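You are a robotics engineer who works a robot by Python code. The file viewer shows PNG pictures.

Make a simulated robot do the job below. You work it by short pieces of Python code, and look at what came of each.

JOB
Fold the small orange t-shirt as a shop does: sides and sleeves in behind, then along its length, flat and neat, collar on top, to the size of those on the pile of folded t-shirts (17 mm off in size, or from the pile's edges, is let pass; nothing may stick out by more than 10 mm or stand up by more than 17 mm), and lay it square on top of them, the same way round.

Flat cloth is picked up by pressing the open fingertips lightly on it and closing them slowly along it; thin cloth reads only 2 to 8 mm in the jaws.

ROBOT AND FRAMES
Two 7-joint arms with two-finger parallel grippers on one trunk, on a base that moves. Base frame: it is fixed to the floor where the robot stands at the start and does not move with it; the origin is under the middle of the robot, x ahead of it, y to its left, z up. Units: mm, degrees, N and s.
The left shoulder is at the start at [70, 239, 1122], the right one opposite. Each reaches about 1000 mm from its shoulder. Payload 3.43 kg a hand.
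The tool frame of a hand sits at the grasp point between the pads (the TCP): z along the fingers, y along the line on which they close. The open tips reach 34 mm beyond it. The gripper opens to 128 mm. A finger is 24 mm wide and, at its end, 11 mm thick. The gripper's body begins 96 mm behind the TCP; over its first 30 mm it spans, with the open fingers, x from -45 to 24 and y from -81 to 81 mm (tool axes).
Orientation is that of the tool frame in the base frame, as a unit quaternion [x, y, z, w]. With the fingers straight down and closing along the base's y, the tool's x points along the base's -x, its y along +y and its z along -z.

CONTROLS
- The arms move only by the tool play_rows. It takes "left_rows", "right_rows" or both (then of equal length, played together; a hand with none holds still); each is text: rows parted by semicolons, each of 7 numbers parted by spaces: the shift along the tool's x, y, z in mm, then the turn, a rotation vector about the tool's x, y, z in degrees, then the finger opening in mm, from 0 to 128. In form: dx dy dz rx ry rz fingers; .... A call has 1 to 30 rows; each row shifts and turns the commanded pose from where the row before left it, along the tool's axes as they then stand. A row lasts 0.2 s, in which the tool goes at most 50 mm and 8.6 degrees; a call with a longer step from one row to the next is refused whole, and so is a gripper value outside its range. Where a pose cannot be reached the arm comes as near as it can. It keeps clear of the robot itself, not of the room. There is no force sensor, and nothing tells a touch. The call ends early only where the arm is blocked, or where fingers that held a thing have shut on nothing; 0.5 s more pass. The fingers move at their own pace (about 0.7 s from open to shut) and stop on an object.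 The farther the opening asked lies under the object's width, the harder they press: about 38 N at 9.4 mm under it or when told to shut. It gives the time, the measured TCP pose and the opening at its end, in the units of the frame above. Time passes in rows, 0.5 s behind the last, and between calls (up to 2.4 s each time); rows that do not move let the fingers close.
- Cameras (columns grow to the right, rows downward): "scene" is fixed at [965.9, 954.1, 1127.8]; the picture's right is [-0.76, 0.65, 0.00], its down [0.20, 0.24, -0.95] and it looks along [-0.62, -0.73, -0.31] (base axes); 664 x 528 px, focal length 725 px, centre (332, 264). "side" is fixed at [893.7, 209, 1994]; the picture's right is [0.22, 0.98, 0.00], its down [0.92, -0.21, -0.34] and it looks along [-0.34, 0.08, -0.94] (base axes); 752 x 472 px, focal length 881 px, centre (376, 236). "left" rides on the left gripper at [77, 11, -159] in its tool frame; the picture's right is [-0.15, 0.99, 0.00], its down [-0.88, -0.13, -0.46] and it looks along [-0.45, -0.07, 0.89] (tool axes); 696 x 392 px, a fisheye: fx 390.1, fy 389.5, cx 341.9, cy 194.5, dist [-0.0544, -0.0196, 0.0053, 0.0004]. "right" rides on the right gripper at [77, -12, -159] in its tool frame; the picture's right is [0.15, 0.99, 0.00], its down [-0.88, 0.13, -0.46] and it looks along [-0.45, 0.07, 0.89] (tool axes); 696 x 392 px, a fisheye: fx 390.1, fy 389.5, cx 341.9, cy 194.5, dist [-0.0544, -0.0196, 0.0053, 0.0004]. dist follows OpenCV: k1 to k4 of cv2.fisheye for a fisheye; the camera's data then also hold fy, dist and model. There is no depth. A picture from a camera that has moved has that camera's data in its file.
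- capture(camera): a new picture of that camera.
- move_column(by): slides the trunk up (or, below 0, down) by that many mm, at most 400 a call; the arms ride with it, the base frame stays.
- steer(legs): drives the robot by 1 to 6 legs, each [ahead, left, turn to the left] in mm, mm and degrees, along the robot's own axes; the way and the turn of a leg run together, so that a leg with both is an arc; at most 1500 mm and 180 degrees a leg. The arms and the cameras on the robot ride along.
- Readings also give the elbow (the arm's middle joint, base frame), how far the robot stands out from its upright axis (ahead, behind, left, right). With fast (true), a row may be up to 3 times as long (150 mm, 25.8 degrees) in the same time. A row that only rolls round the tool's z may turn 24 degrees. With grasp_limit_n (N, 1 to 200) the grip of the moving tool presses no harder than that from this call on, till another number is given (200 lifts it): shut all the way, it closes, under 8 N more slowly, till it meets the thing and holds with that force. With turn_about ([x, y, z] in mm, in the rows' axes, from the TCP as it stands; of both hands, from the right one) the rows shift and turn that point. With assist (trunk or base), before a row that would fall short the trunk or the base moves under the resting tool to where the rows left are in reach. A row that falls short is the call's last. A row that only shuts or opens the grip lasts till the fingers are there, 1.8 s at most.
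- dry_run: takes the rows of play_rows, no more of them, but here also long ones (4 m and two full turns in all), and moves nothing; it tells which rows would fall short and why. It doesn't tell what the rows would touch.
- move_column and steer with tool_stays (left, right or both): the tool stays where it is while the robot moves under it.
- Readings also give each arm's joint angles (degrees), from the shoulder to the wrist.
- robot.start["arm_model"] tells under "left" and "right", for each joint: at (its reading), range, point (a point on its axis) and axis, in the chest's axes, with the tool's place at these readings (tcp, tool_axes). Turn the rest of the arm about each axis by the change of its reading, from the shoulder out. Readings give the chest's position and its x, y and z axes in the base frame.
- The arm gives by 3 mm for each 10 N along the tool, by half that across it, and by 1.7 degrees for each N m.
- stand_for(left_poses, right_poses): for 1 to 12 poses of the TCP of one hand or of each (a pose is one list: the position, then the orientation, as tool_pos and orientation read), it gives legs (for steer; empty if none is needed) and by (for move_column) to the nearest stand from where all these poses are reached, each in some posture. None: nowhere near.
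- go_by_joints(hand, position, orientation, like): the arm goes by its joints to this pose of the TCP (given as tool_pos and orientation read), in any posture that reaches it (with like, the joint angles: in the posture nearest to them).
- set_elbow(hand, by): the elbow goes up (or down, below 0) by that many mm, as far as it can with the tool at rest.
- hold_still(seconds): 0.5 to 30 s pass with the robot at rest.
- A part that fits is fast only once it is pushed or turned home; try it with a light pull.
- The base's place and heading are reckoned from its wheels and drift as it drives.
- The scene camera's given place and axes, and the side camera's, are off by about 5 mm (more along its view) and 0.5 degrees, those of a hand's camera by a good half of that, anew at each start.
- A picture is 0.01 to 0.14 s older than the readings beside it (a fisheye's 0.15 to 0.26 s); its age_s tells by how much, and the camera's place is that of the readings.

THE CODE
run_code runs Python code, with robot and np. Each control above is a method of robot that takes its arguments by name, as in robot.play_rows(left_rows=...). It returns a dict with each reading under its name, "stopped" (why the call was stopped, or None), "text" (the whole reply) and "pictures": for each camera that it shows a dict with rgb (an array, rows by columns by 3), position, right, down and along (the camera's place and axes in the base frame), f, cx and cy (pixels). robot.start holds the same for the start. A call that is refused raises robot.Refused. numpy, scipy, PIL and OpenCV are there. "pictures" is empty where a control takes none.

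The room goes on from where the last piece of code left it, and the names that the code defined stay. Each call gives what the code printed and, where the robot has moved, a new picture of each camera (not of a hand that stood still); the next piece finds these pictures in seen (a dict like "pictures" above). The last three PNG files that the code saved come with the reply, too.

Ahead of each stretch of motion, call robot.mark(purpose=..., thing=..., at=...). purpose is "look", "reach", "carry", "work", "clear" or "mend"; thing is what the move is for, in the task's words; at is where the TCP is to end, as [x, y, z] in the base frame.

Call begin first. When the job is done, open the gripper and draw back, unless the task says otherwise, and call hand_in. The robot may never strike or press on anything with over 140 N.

Request:
begin()

```text
The code runs in /workdir/runs/start0.
clock: 0.0
left_tool_pos: [432.8, 549.8, 1056.6]
left_orientation: [-0.002, 1.0, -0.001, 0.001]
left_grip_width: 128.0
left_joint angles: [154.7, 81.5, -133.6, 108.9, 104.4, -106.6, 26.3]
left_elbow: [127.0, 660.0, 1190.0]
right_tool_pos: [436.7, 66.9, 1062.5]
right_orientation: [0.001, 1.0, -0.003, -0.003]
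right_grip_width: 128.0
right_joint angles: [107.4, 8.0, -80.2, 108.2, -69.6, 95.9, -77.2]
right_elbow: [477.0, -267.0, 1256.0]
trunk travel left (down, up): [-602.0, 338.0]
robot x, y, heading: [3.1, -1.6, 0.1]
stands out: [560.0, 300.0, 740.0, 330.0]
chest position: [3.6, 2.5, 1121.5]
chest axes: [[1.0, 0.0, -0.0032], [0.0, 1.0, -0.0022], [0.0032, 0.0022, 1.0]]
at 0 s; pictures: scene, right, left, side
```

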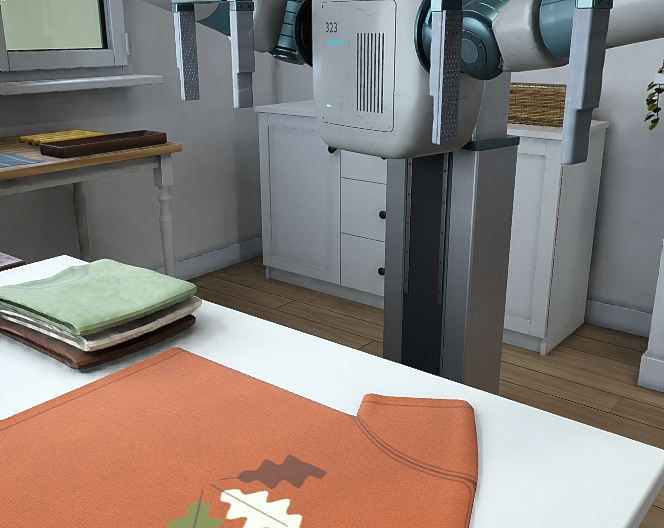

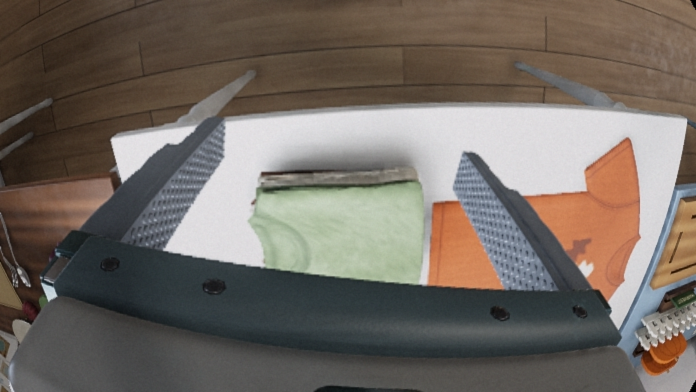

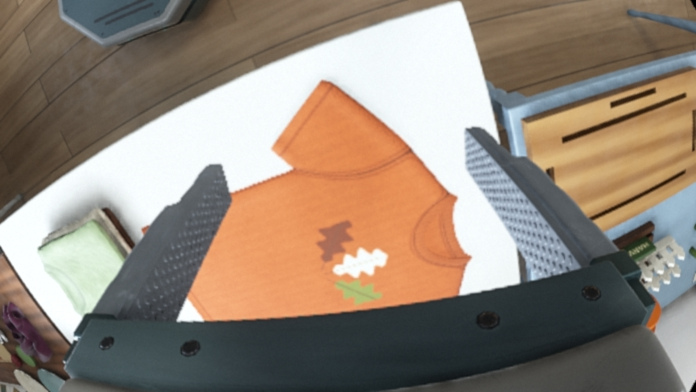

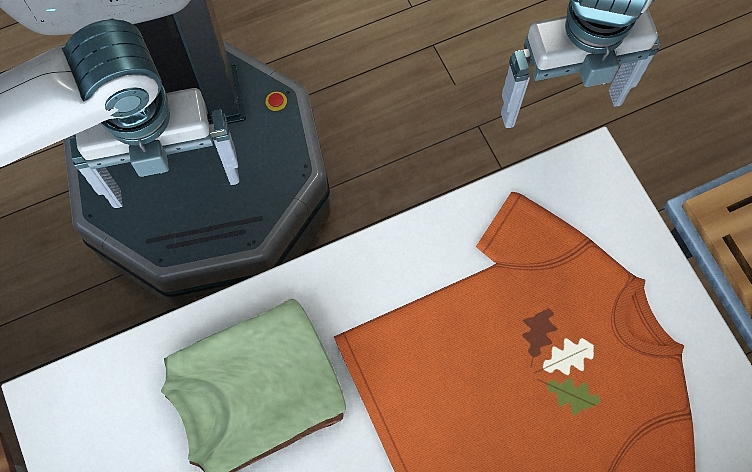

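```python
import pickle, os
from PIL import Image
print(os.getcwd())
print(robot.start.keys())
for k,v in robot.start.items():
    if k not in('pictures','text'): print(k,v)
P0=robot.start['pictures']
for k,v in P0.items():
    print(k,{a:b for a,b in v.items() if a!='rgb'}, v['rgb'].shape)
for k in ['side','scene','left']:
    im=Image.fromarray(P0[k]['rgb']); im=im.resize((im.width*2,im.height*2),Image.LANCZOS); im.save(f's0_{k}.png')
```

```text
/workdir/runs/start0
dict_keys(['stopped', 'text', 'clock', 'left_tool_pos', 'left_orientation', 'left_grip_width', 'left_joint angles', 'left_elbow', 'right_tool_pos', 'right_orientation', 'right_grip_width', 'right_joint angles', 'right_elbow', 'trunk travel left (down, up)', 'robot x, y, heading', 'stands out', 'chest position', 'chest axes', 'pictures', 'arm_model'])
stopped None
clock 0.0
left_tool_pos [432.8, 549.8, 1056.6]
left_orientation [-0.002, 1.0, -0.001, 0.001]
left_grip_width 128.0
left_joint angles [154.7, 81.5, -133.6, 108.9, 104.4, -106.6, 26.3]
left_elbow [127.0, 660.0, 1190.0]
right_tool_pos [436.7, 66.9, 1062.5]
right_orientation [0.001, 1.0, -0.003, -0.003]
right_grip_width 128.0
right_joint angles [107.4, 8.0, -80.2, 108.2, -69.6, 95.9, -77.2]
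right_elbow [477.0, -267.0, 1256.0]
trunk travel left (down, up) [-602.0, 338.0]
robot x, y, heading [3.1, -1.6, 0.1]
stands out [560.0, 300.0, 740.0, 330.0]
chest position [3.6, 2.5, 1121.5]
chest axes [[1.0, 0.0, -0.0032], [0.0, 1.0, -0.0022], [0.0032, 0.0022, 1.0]]
arm_model {'left': {'at': [154.68, 81.54, -133.65, 108.93, 104.36, -106.63, 26.26], 'range': [[-66.0, 170.0], [-23.0, 147.0], [-147.0, 147.0], [2.0, 144.0], [-164.0, 164.0], [-115.0, 115.0], [-172.0, 172.0]], 'point': [[66.4, 160.8, 0.9], [66.4, 236.9, 1.1], [74.4, 364.0, 18.5], [123.4, 657.0, 70.7], [227.7, 641.0, 110.0], [424.1, 544.3, 176.7], [424.5, 544.5, 121.7]], 'axis': [[0.0, -1.0, -0.0022], [-0.9053, -0.001, 0.4247], [-0.0625, -0.9888, -0.1354], [0.3651, 0.1036, -0.9252], [-0.8583, 0.4223, -0.2915], [-0.4398, -0.8981, -0.0061], [-0.0077, -0.003, 1.0]], 'slides': [False, False, False, False, False, False, False], 'tcp': [425.9, 545.0, -59.3], 'tool_axes': [[-1.0, -0.0029, -0.0077], [-0.0029, 1.0, 0.003], [0.0077, 0.003, -1.0]]}, 'right': {'at': [107.44, 8.0, -80.24, 108.24, -69.59, 95.86, -77.17], 'range': [[-66.0, 170.0], [-23.0, 147.0], [-147.0, 147.0], [2.0, 144.0], [-164.0, 164.0], [-115.0, 115.0], [-172.0, 172.0]], 'point': [[66.4, -165.8, 0.2], [66.4, -241.9, 0.0], [187.7, -259.9, 38.5], [473.3, -270.0, 135.0], [479.7, -159.9, 157.3], [429.3, 62.2, 180.5], [429.4, 62.2, 125.5]], 'axis': [[0.0, -1.0, -0.0022], [0.3028, 0.0021, -0.9531], [0.9438, -0.1398, 0.2995], [-0.3209, -0.1699, 0.9318], [-0.22, 0.9702, 0.1011], [-0.9753, -0.221, -0.0019], [0.0021, -0.0004, -1.0]], 'slides': [False, False, False, False, False, False, False], 'tcp': [429.8, 62.1, -55.5], 'tool_axes': [[-1.0, 0.0011, -0.0021], [0.0011, 1.0, -0.0004], [0.0021, -0.0004, -1.0]]}}
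scene {'position': array([ 965.9,  954.1, 1127.8]), 'right': array([-0.7625,  0.647 ,  0.    ]), 'down': array([ 0.1995,  0.2351, -0.9513]), 'along': array([-0.6155, -0.7253, -0.3083]), 'f': 725.3, 'cx': 332.0, 'cy': 264.0, 'age_s': 0.073} (528, 664, 3)
right {'position': array([ 359.9,   56.4, 1221.9]), 'right': array([-0.1449,  0.9895, -0.0036]), 'down': array([0.8832, 0.1309, 0.4505]), 'along': array([ 0.4462,  0.0621, -0.8928]), 'f': 390.1, 'cx': 341.9, 'cy': 194.5, 'fy': 389.5, 'dist': array([-0.0544, -0.0196,  0.0053,  0.0004]), 'model': 'fisheye', 'age_s': 0.197} (392, 696, 3)
left {'position': array([ 355.7,  561.1, 1215.6]), 'right': array([ 1.439e-01,  9.896e-01, -8.000e-04]), 'down': array([ 0.8808, -0.1276,  0.4562]), 'along': array([ 0.4513, -0.0663, -0.8899]), 'f': 390.1, 'cx': 341.9, 'cy': 194.5, 'fy': 389.5, 'dist': array([-0.0544, -0.0196,  0.0053,  0.0004]), 'model': 'fisheye', 'age_s': 0.182} (392, 696, 3)
side {'position': array([ 893.7,  209. , 1994. ]), 'right': array([0.2184, 0.9759, 0.    ]), 'down': array([ 0.9164, -0.2051, -0.3436]), 'along': array([-0.3353,  0.0751, -0.9391]), 'f': 880.8, 'cx': 376.0, 'cy': 236.0, 'age_s': 0.096} (472, 752, 3)
at 0 s; pictures: s0_side.png, s0_scene.png, s0_left.png
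```

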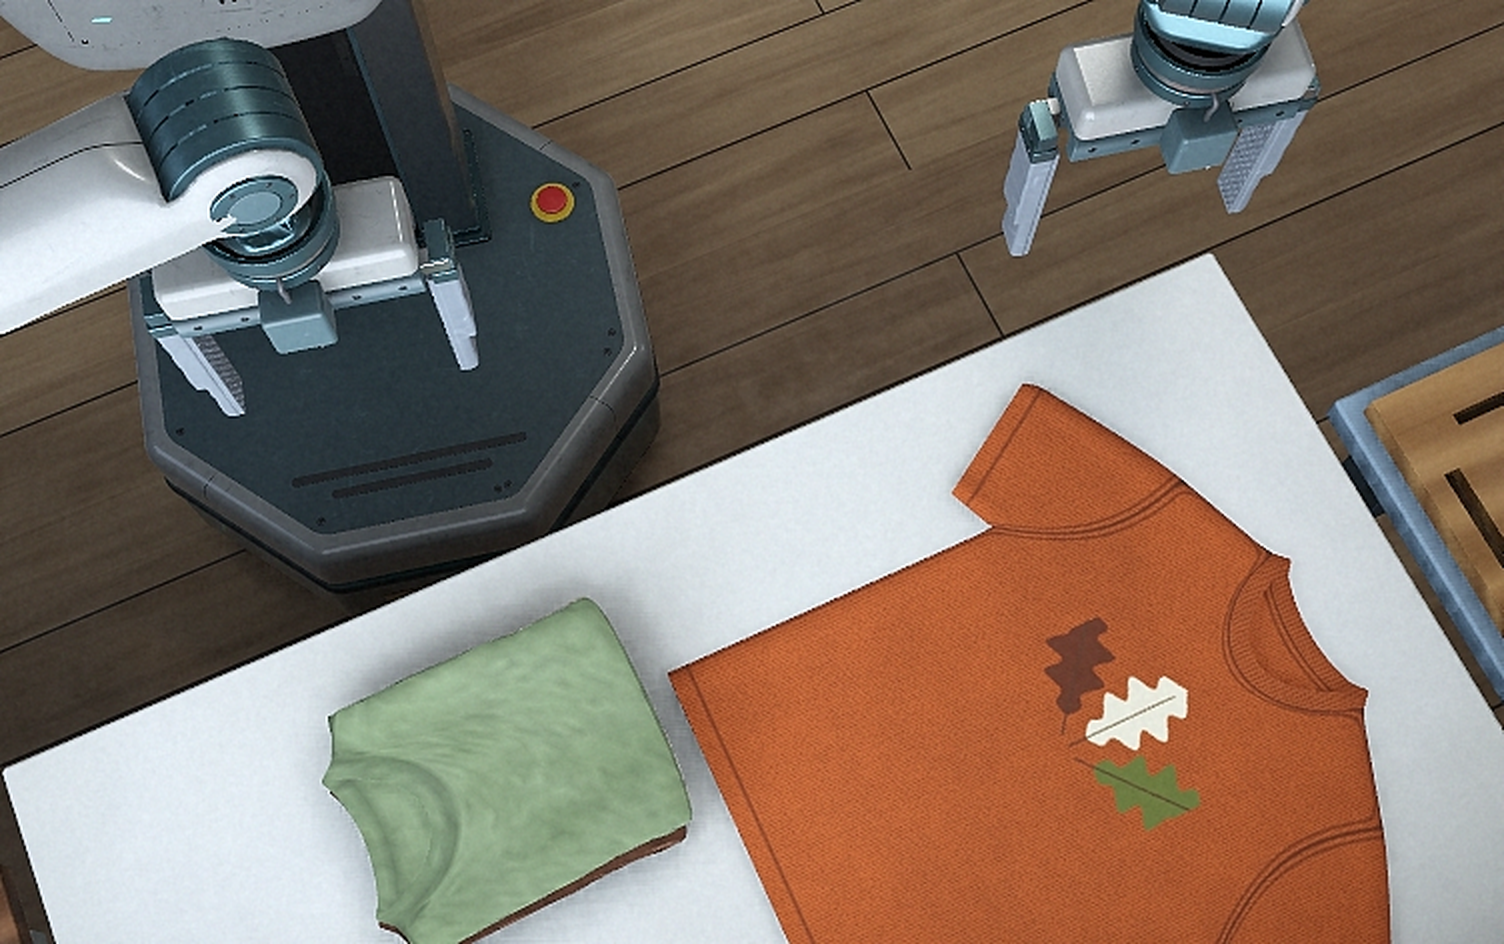

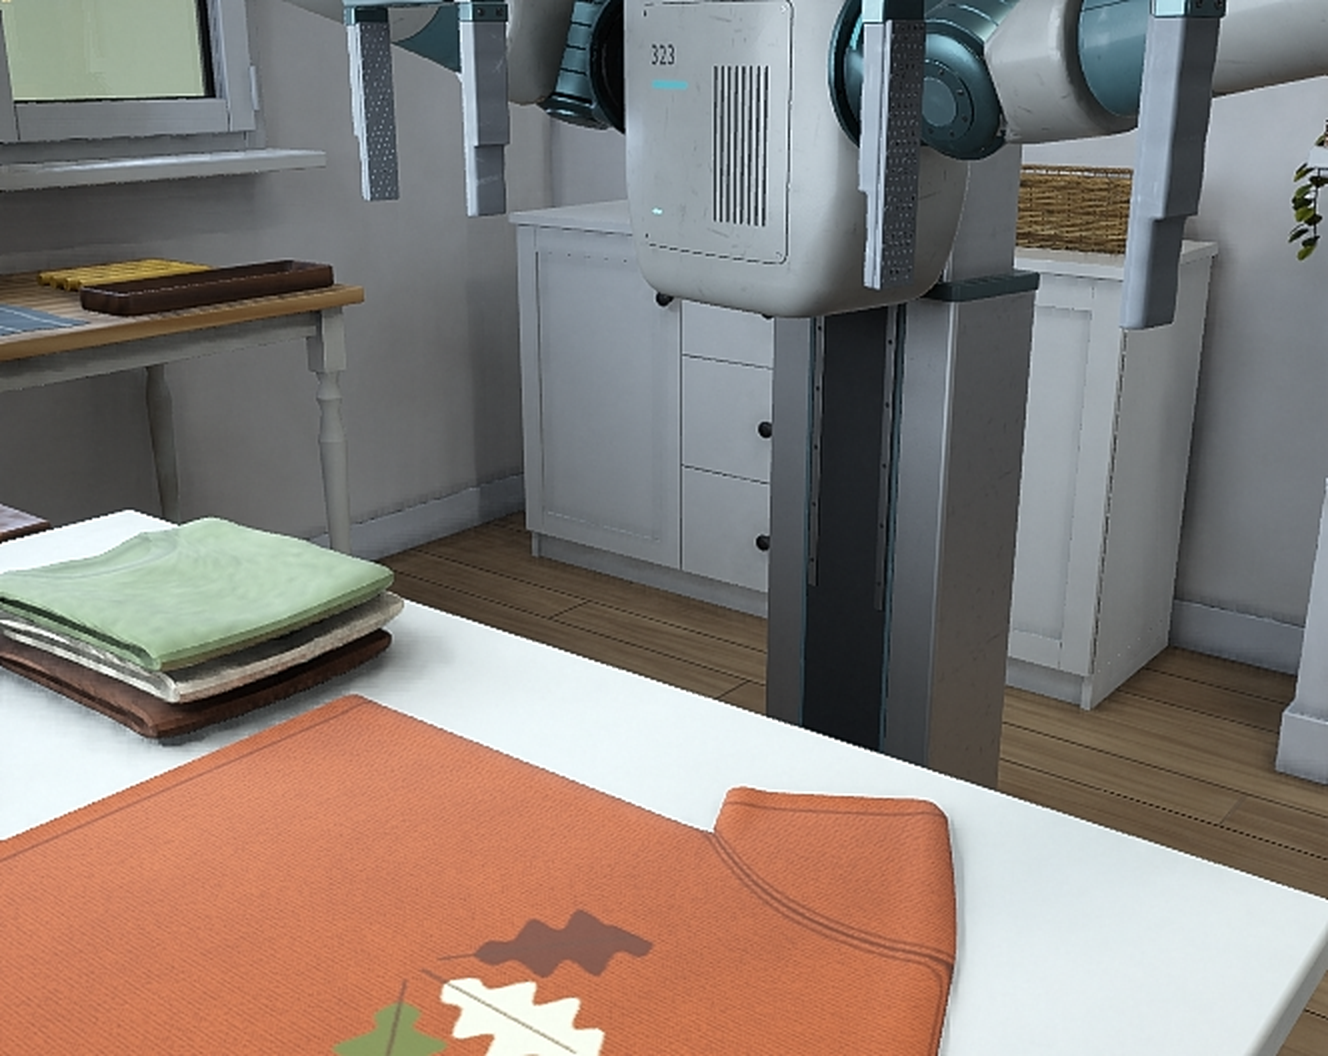

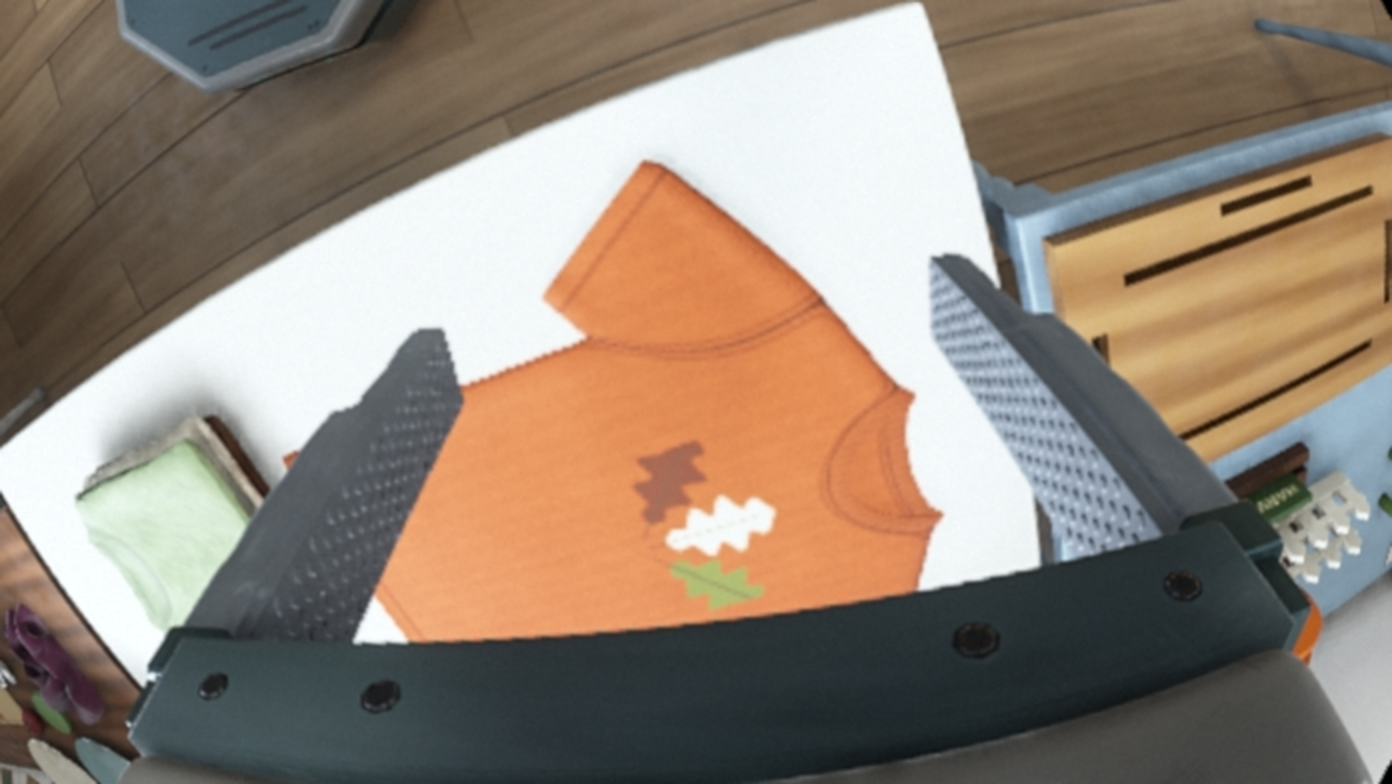

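```python
import cv2
from scipy.spatial.transform import Rotation as R
def camR(c):
    M=np.array([c['right'],c['down'],c['along']],float)
    U,S,Vt=np.linalg.svd(M); return U@Vt
def ray(c,u,v):
    if c.get('model')=='fisheye':
        K=np.array([[c['f'],0,c['cx']],[0,c['fy'],c['cy']],[0,0,1.]])
        x=(u-c['cx'])/c['f']; y=(v-c['cy'])/c['fy']; td=np.hypot(x,y); k=c['dist']; t=td
        for _ in range(30):
            t=t-(t*(1+k[0]*t**2+k[1]*t**4+k[2]*t**6+k[3]*t**8)-td)/(1+3*k[0]*t**2+5*k[1]*t**4+7*k[2]*t**6+9*k[3]*t**8)
        d=np.array([np.sin(t)*x/max(td,1e-9),np.sin(t)*y/max(td,1e-9),np.cos(t)])
    else:
        d=np.array([(u-c['cx'])/c['f'],(v-c['cy'])/c['f'],1.]); d/=np.linalg.norm(d)
    return np.array(c['position'],float),camR(c).T@d
def proj(c,P):
    P=np.asarray(P,float); q=(P-c['position'])@camR(c).T
    if c.get('model')=='fisheye':
        r=np.hypot(q[...,0],q[...,1]); t=np.arctan2(r,q[...,2]); k=c['dist']
        td=t*(1+k[0]*t**2+k[1]*t**4+k[2]*t**6+k[3]*t**8); s=td/np.maximum(r,1e-9)
        return np.stack([c['cx']+c['f']*s*q[...,0],c['cy']+c['fy']*s*q[...,1]],-1)
    return np.stack([c['cx']+c['f']*q[...,0]/q[...,2],c['cy']+c['f']*q[...,1]/q[...,2]],-1)
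def onz(c,u,v,z):
    o,d=ray(c,u,v); return o+d*(z-o[2])/d[2]
def tri(obs):
    A=np.zeros((3,3));b=np.zeros(3);rs=[]
    for c,u,v in obs:
        o,d=ray(c,u,v); M=np.eye(3)-np.outer(d,d); A+=M;b+=M@o;rs.append((o,M))
    p=np.linalg.solve(A,b); return p.round(1),[round(float(np.linalg.norm(M@(p-o))),1) for o,M in rs]
S,C,L,Rr=P0['side'],P0['scene'],P0['left'],P0['right']
print('hem near',tri([(S,334.5,337),(C,178,347.5),(L,142.5,228.5)]))
print('sleeve tip low',tri([(S,476,246),(C,365,394),(L,272,148.5)]))
print('sleeve tip up',tri([(S,513,192),(C,468,401),(L,323,80.5)]))
print('armpit',tri([(S,496,263),(C,357,416),(L,293,169)]))
print('table corner NL',tri([(S,606,127),(L,460,1.5),(Rr,686,118)]))
print('table corner NR',tri([(S,1.5,385),(C,66,255),(Rr,111,135)]))
print('pile near left',tri([(S,296,300),(C,196,286),(Rr,420,183)]))
print('pile far left',tri([(S,345,409),(C,78,329)]))
print('pile near right',tri([(S,165,358),(C,106,259),(Rr,258,189)]))
```

```text
hem near (array([592.4, 218.8, 764.9]), [2.9, 5.9, 5.4])
sleeve tip low (array([502.8, 452.1, 764.9]), [3.8, 6.5, 5.0])
sleeve tip up (array([429.6, 529.2, 762. ]), [3.3, 6.7, 4.7])
armpit (array([534.5, 473.9, 761.6]), [3.2, 7.3, 6.4])
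table corner NL (array([348.7, 704.6, 745.8]), [1.0, 5.1, 4.6])
table corner NR (array([ 547.4, -256.7,  755. ]), [6.7, 5.6, 1.7])
pile near left (array([536.4, 174.3, 813.5]), [3.8, 3.7, 1.2])
pile far left (array([702. , 209.6, 813. ]), [0.5, 0.5])
pile near right (array([574.8, -15. , 810.9]), [6.2, 5.0, 1.9])
at 0 s; pictures: none, as the robot has not moved
```

```python
from PIL import ImageDraw
def ortho(c,z,x0=300,x1=1150,y0=-320,y1=900,s=1.2,grid=True):
    xs=np.arange(x0,x1,1/s); ys=np.arange(y0,y1,1/s)
    X,Y=np.meshgrid(xs,ys,indexing='ij')
    Pw=np.stack([X,Y,np.full_like(X,z)],-1); uv=proj(c,Pw).astype(np.float32)
    q=(Pw-c['position'])@camR(c).T; uv[q[...,2]<0]=-10
    im=cv2.remap(c['rgb'],uv[...,0],uv[...,1],cv2.INTER_CUBIC)
    im=Image.fromarray(im)
    if grid:
        d=ImageDraw.Draw(im)
        for x in range(int(np.ceil(x0/50)*50),int(x1),50):
            d.line([(0,(x-x0)*s),(im.width,(x-x0)*s)],fill=(0,120,255) if x%100==0 else (150,200,255)); d.text((2,(x-x0)*s),str(x),fill=(255,0,0))
        for y in range(int(np.ceil(y0/50)*50),int(y1),50):
            d.line([((y-y0)*s,0),((y-y0)*s,im.height)],fill=(0,120,255) if y%100==0 else (150,200,255)); d.text(((y-y0)*s+2,2),str(y),fill=(255,0,0))
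    return im
ortho(S,760).save('o_side.png'); ortho(L,760).save('o_left.png'); ortho(C,760).save('o_scene.png')
```

```text
at 0 s; pictures: o_side.png, o_left.png, o_scene.png
```

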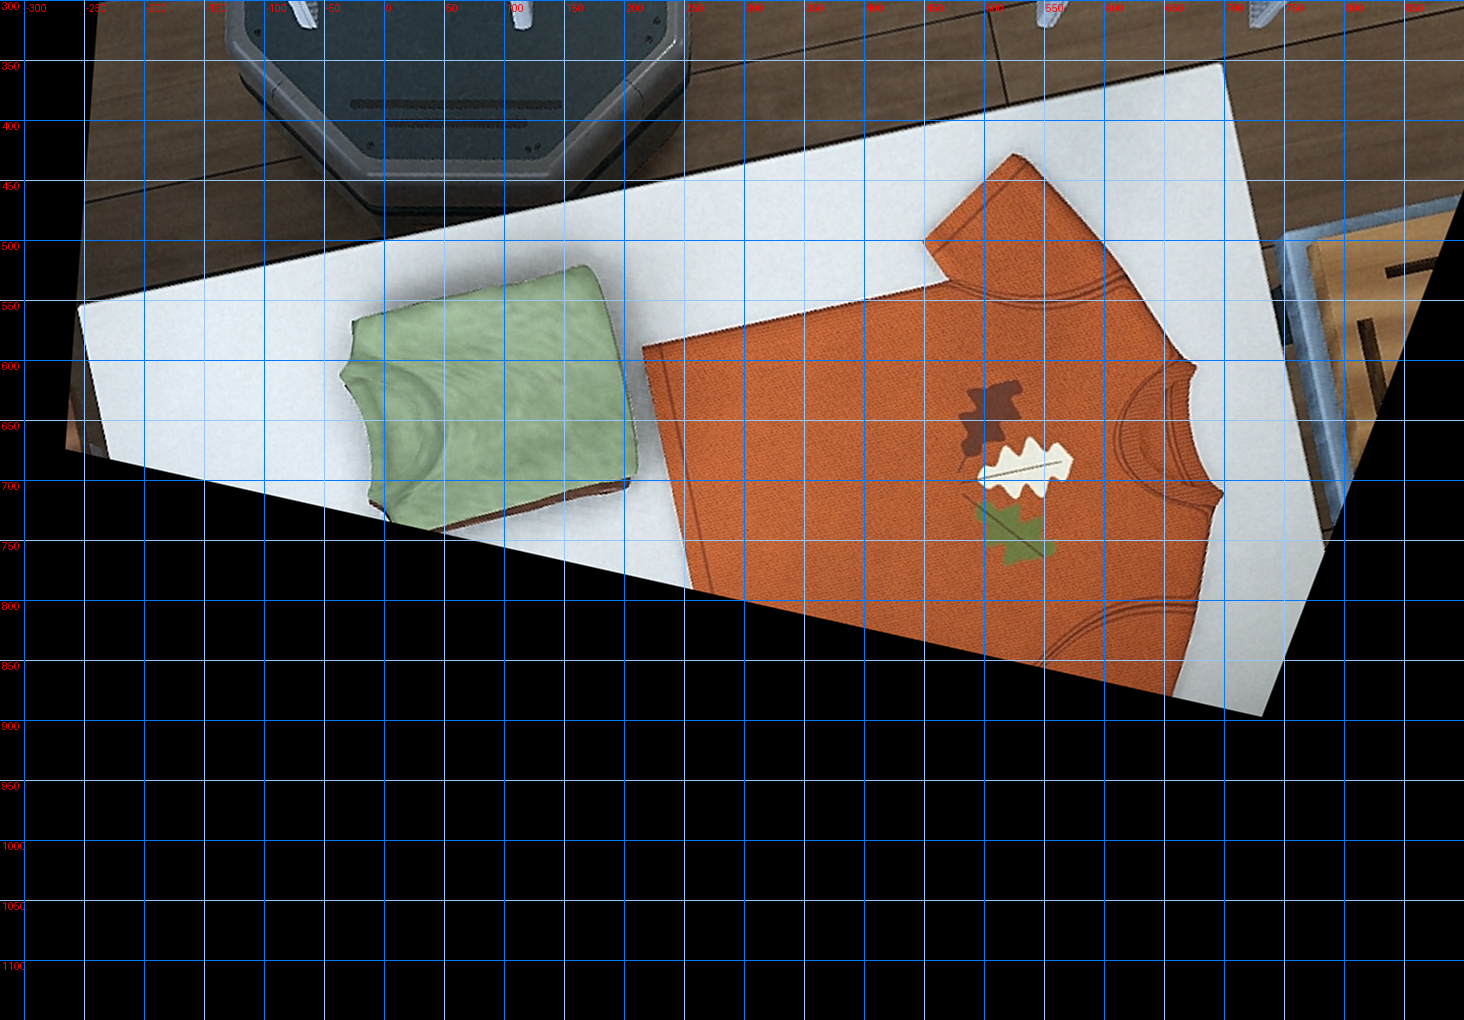

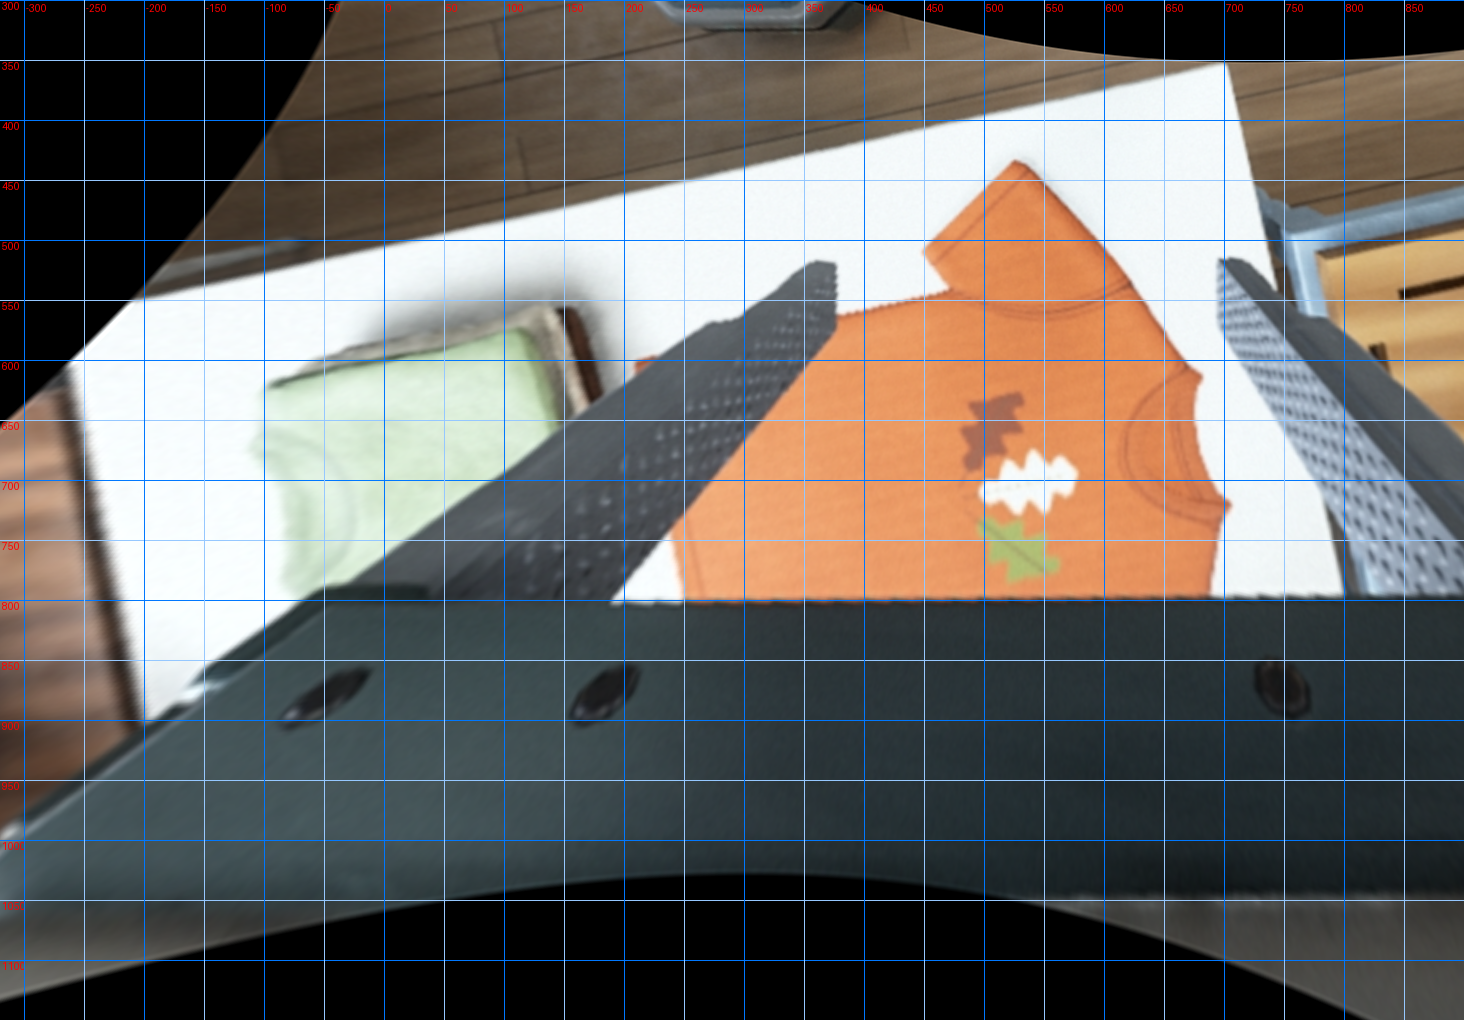

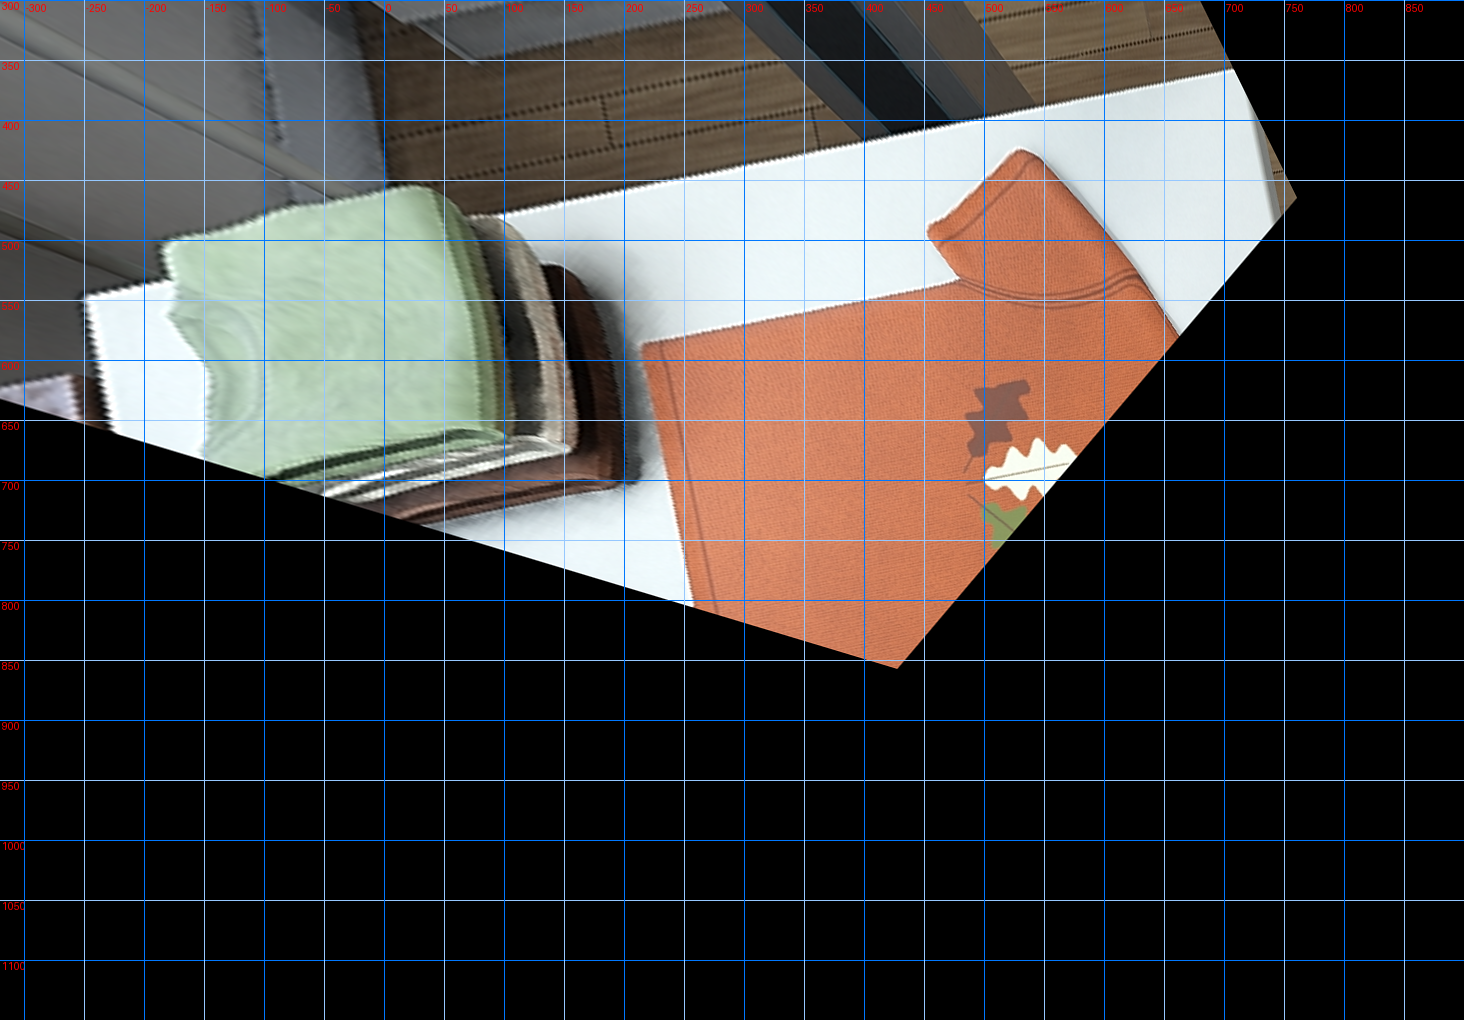

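```python
def crop(c,box,k,name,step=20):
    im=Image.fromarray(c['rgb']).crop(box); im=im.resize((im.width*k,im.height*k),Image.BICUBIC)
    d=ImageDraw.Draw(im)
    for x in range(int(np.ceil(box[0]/step)*step),box[2],step):
        X=(x-box[0]+.5)*k; d.line([(X,0),(X,8)],fill=(255,0,255)); d.text((X+2,8),str(x),fill=(255,0,255))
    for y in range(int(np.ceil(box[1]/step)*step),box[3],step):
        Y=(y-box[1]+.5)*k; d.line([(0,Y),(8,Y)],fill=(255,0,255)); d.text((10,Y-5),str(y),fill=(255,0,255))
    im.save(name)
crop(C,(0,240,240,400),6,'a.png'); crop(S,(140,280,380,472),6,'b.png'); crop(Rr,(220,120,460,300),6,'c.png')
```

```text
at 0 s; pictures: a.png, b.png, c.png
```

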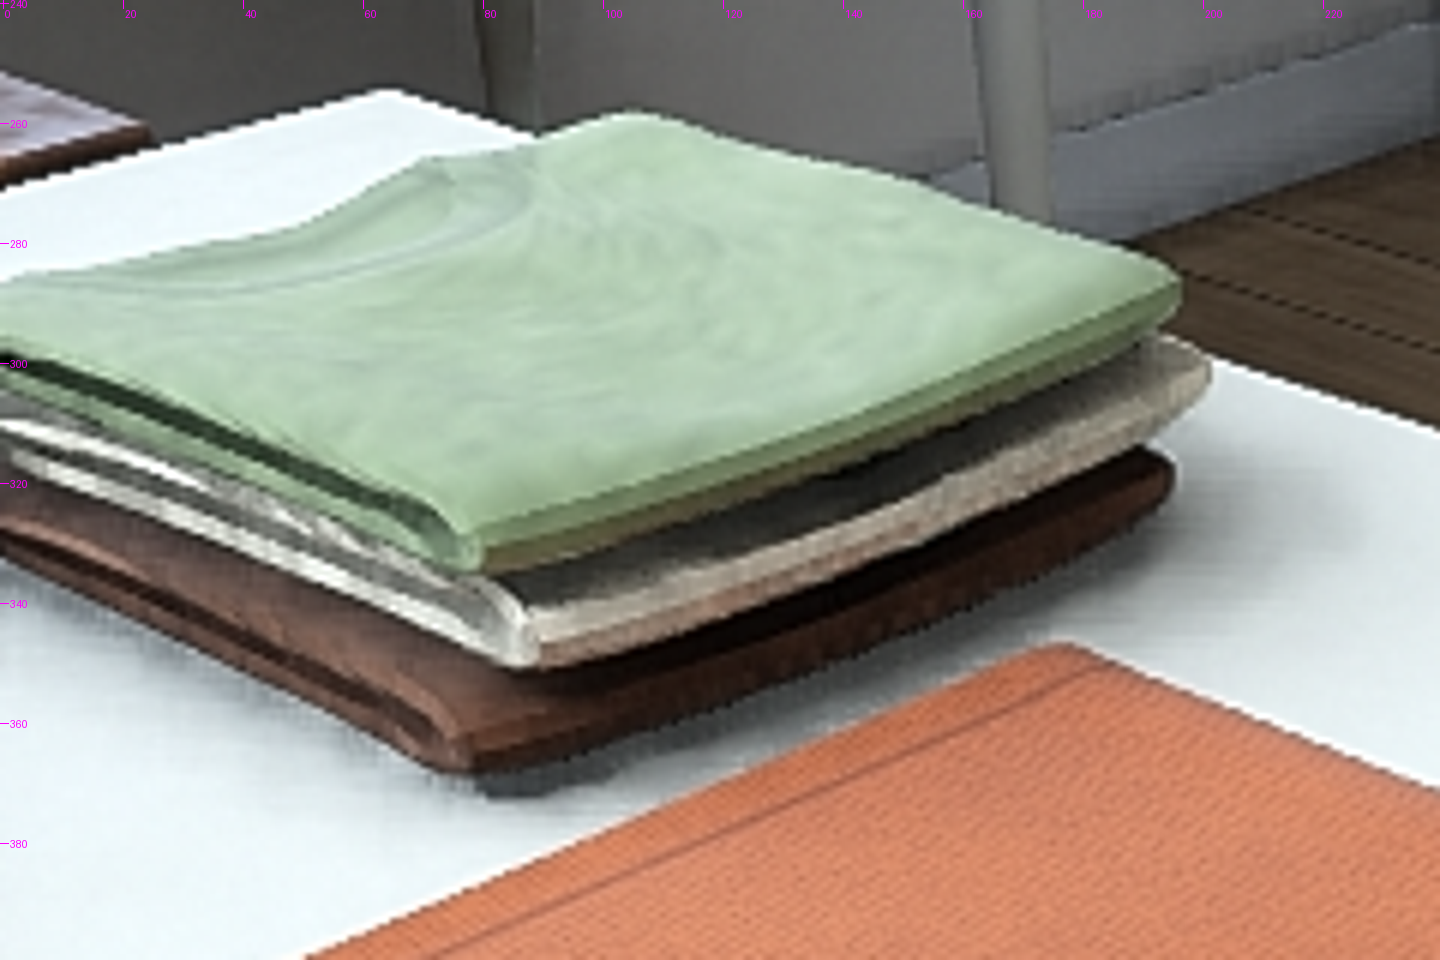

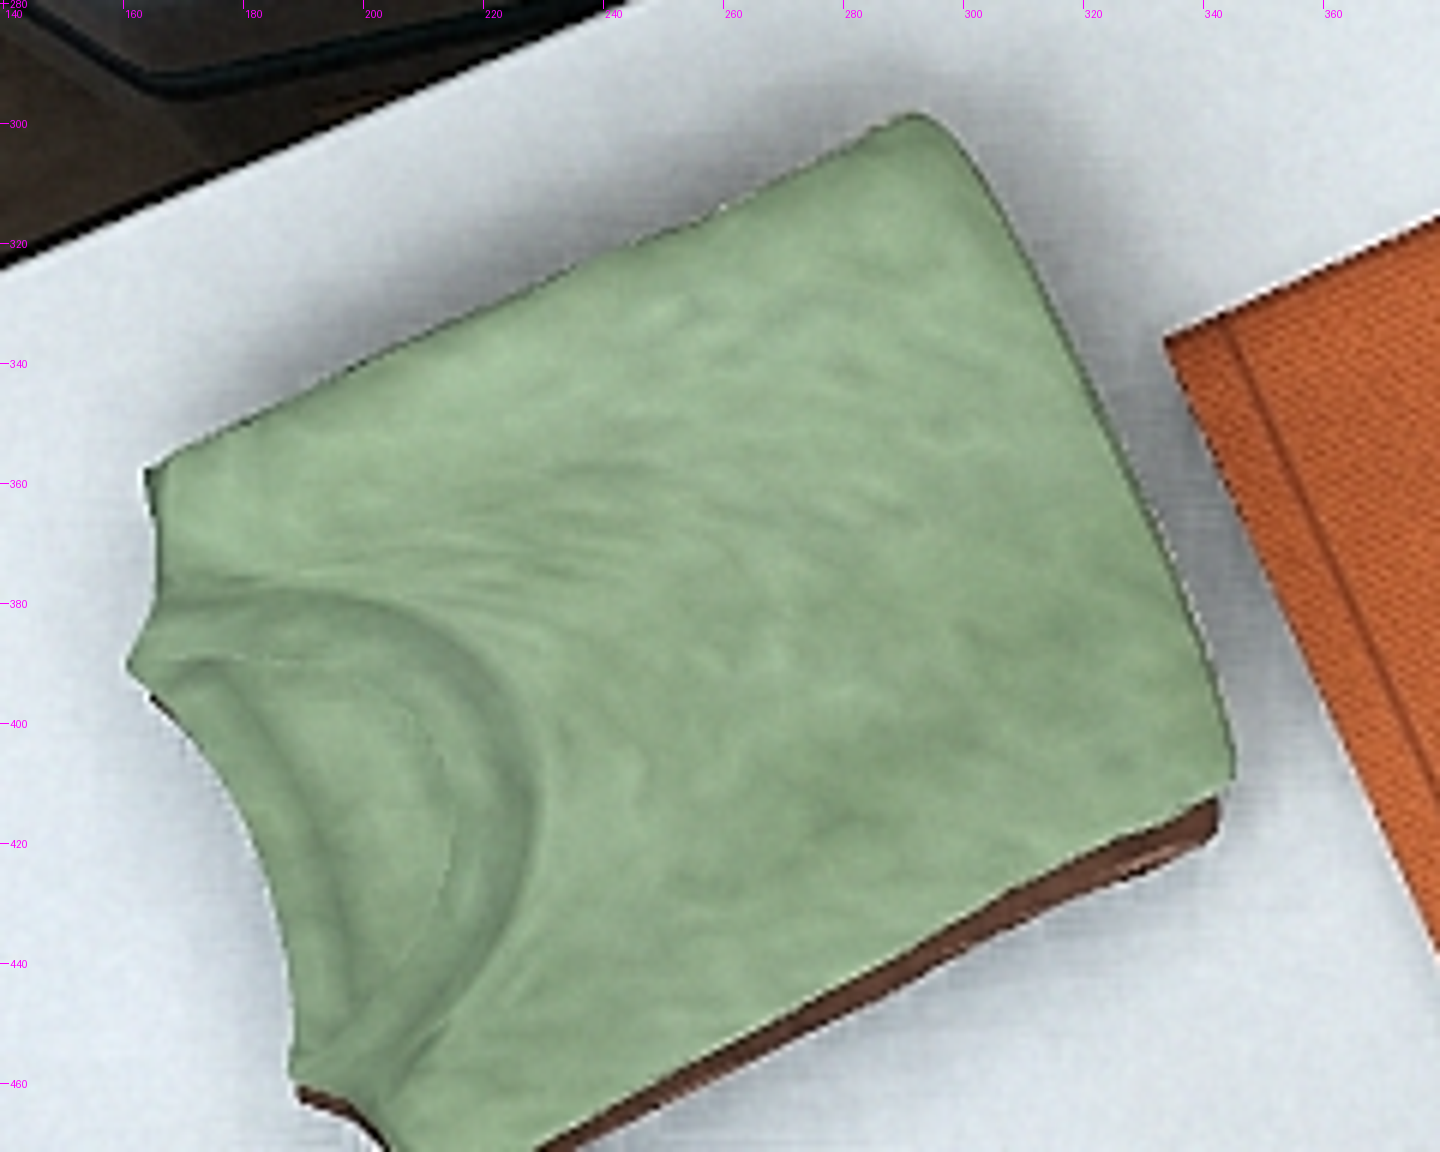

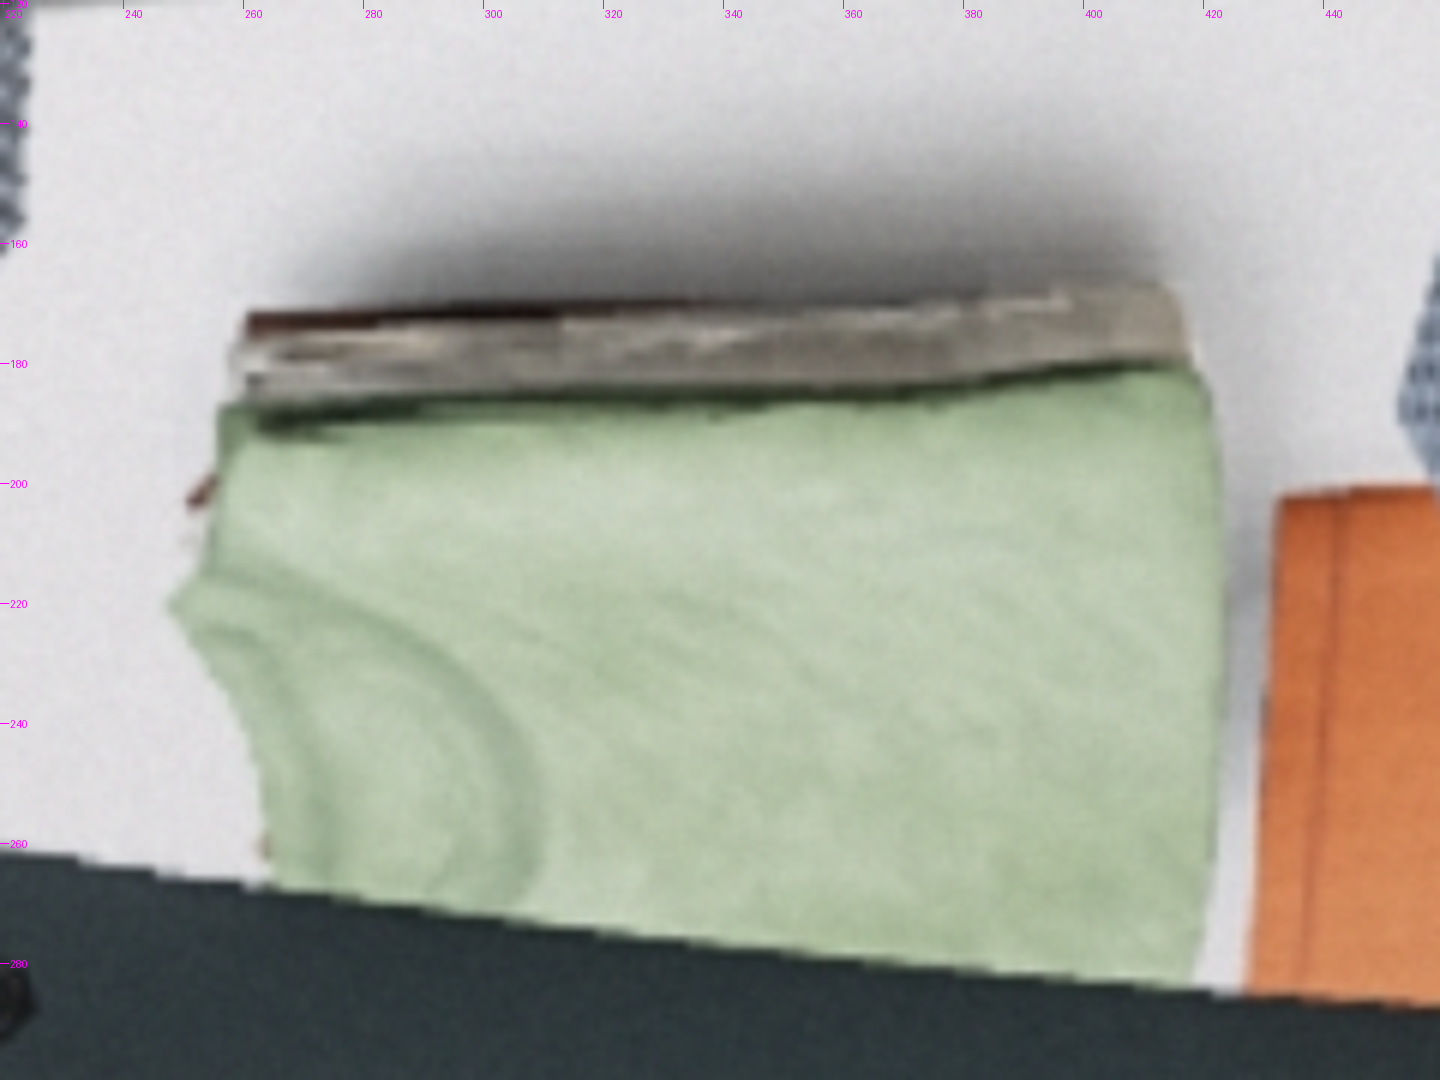

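```python
crop(S,(460,110,720,440),4,'a.png'); crop(C,(150,340,500,528),4,'b.png'); crop(L,(250,60,490,320),5,'c.png')
```

```text
at 0 s; pictures: a.png, b.png, c.png
```

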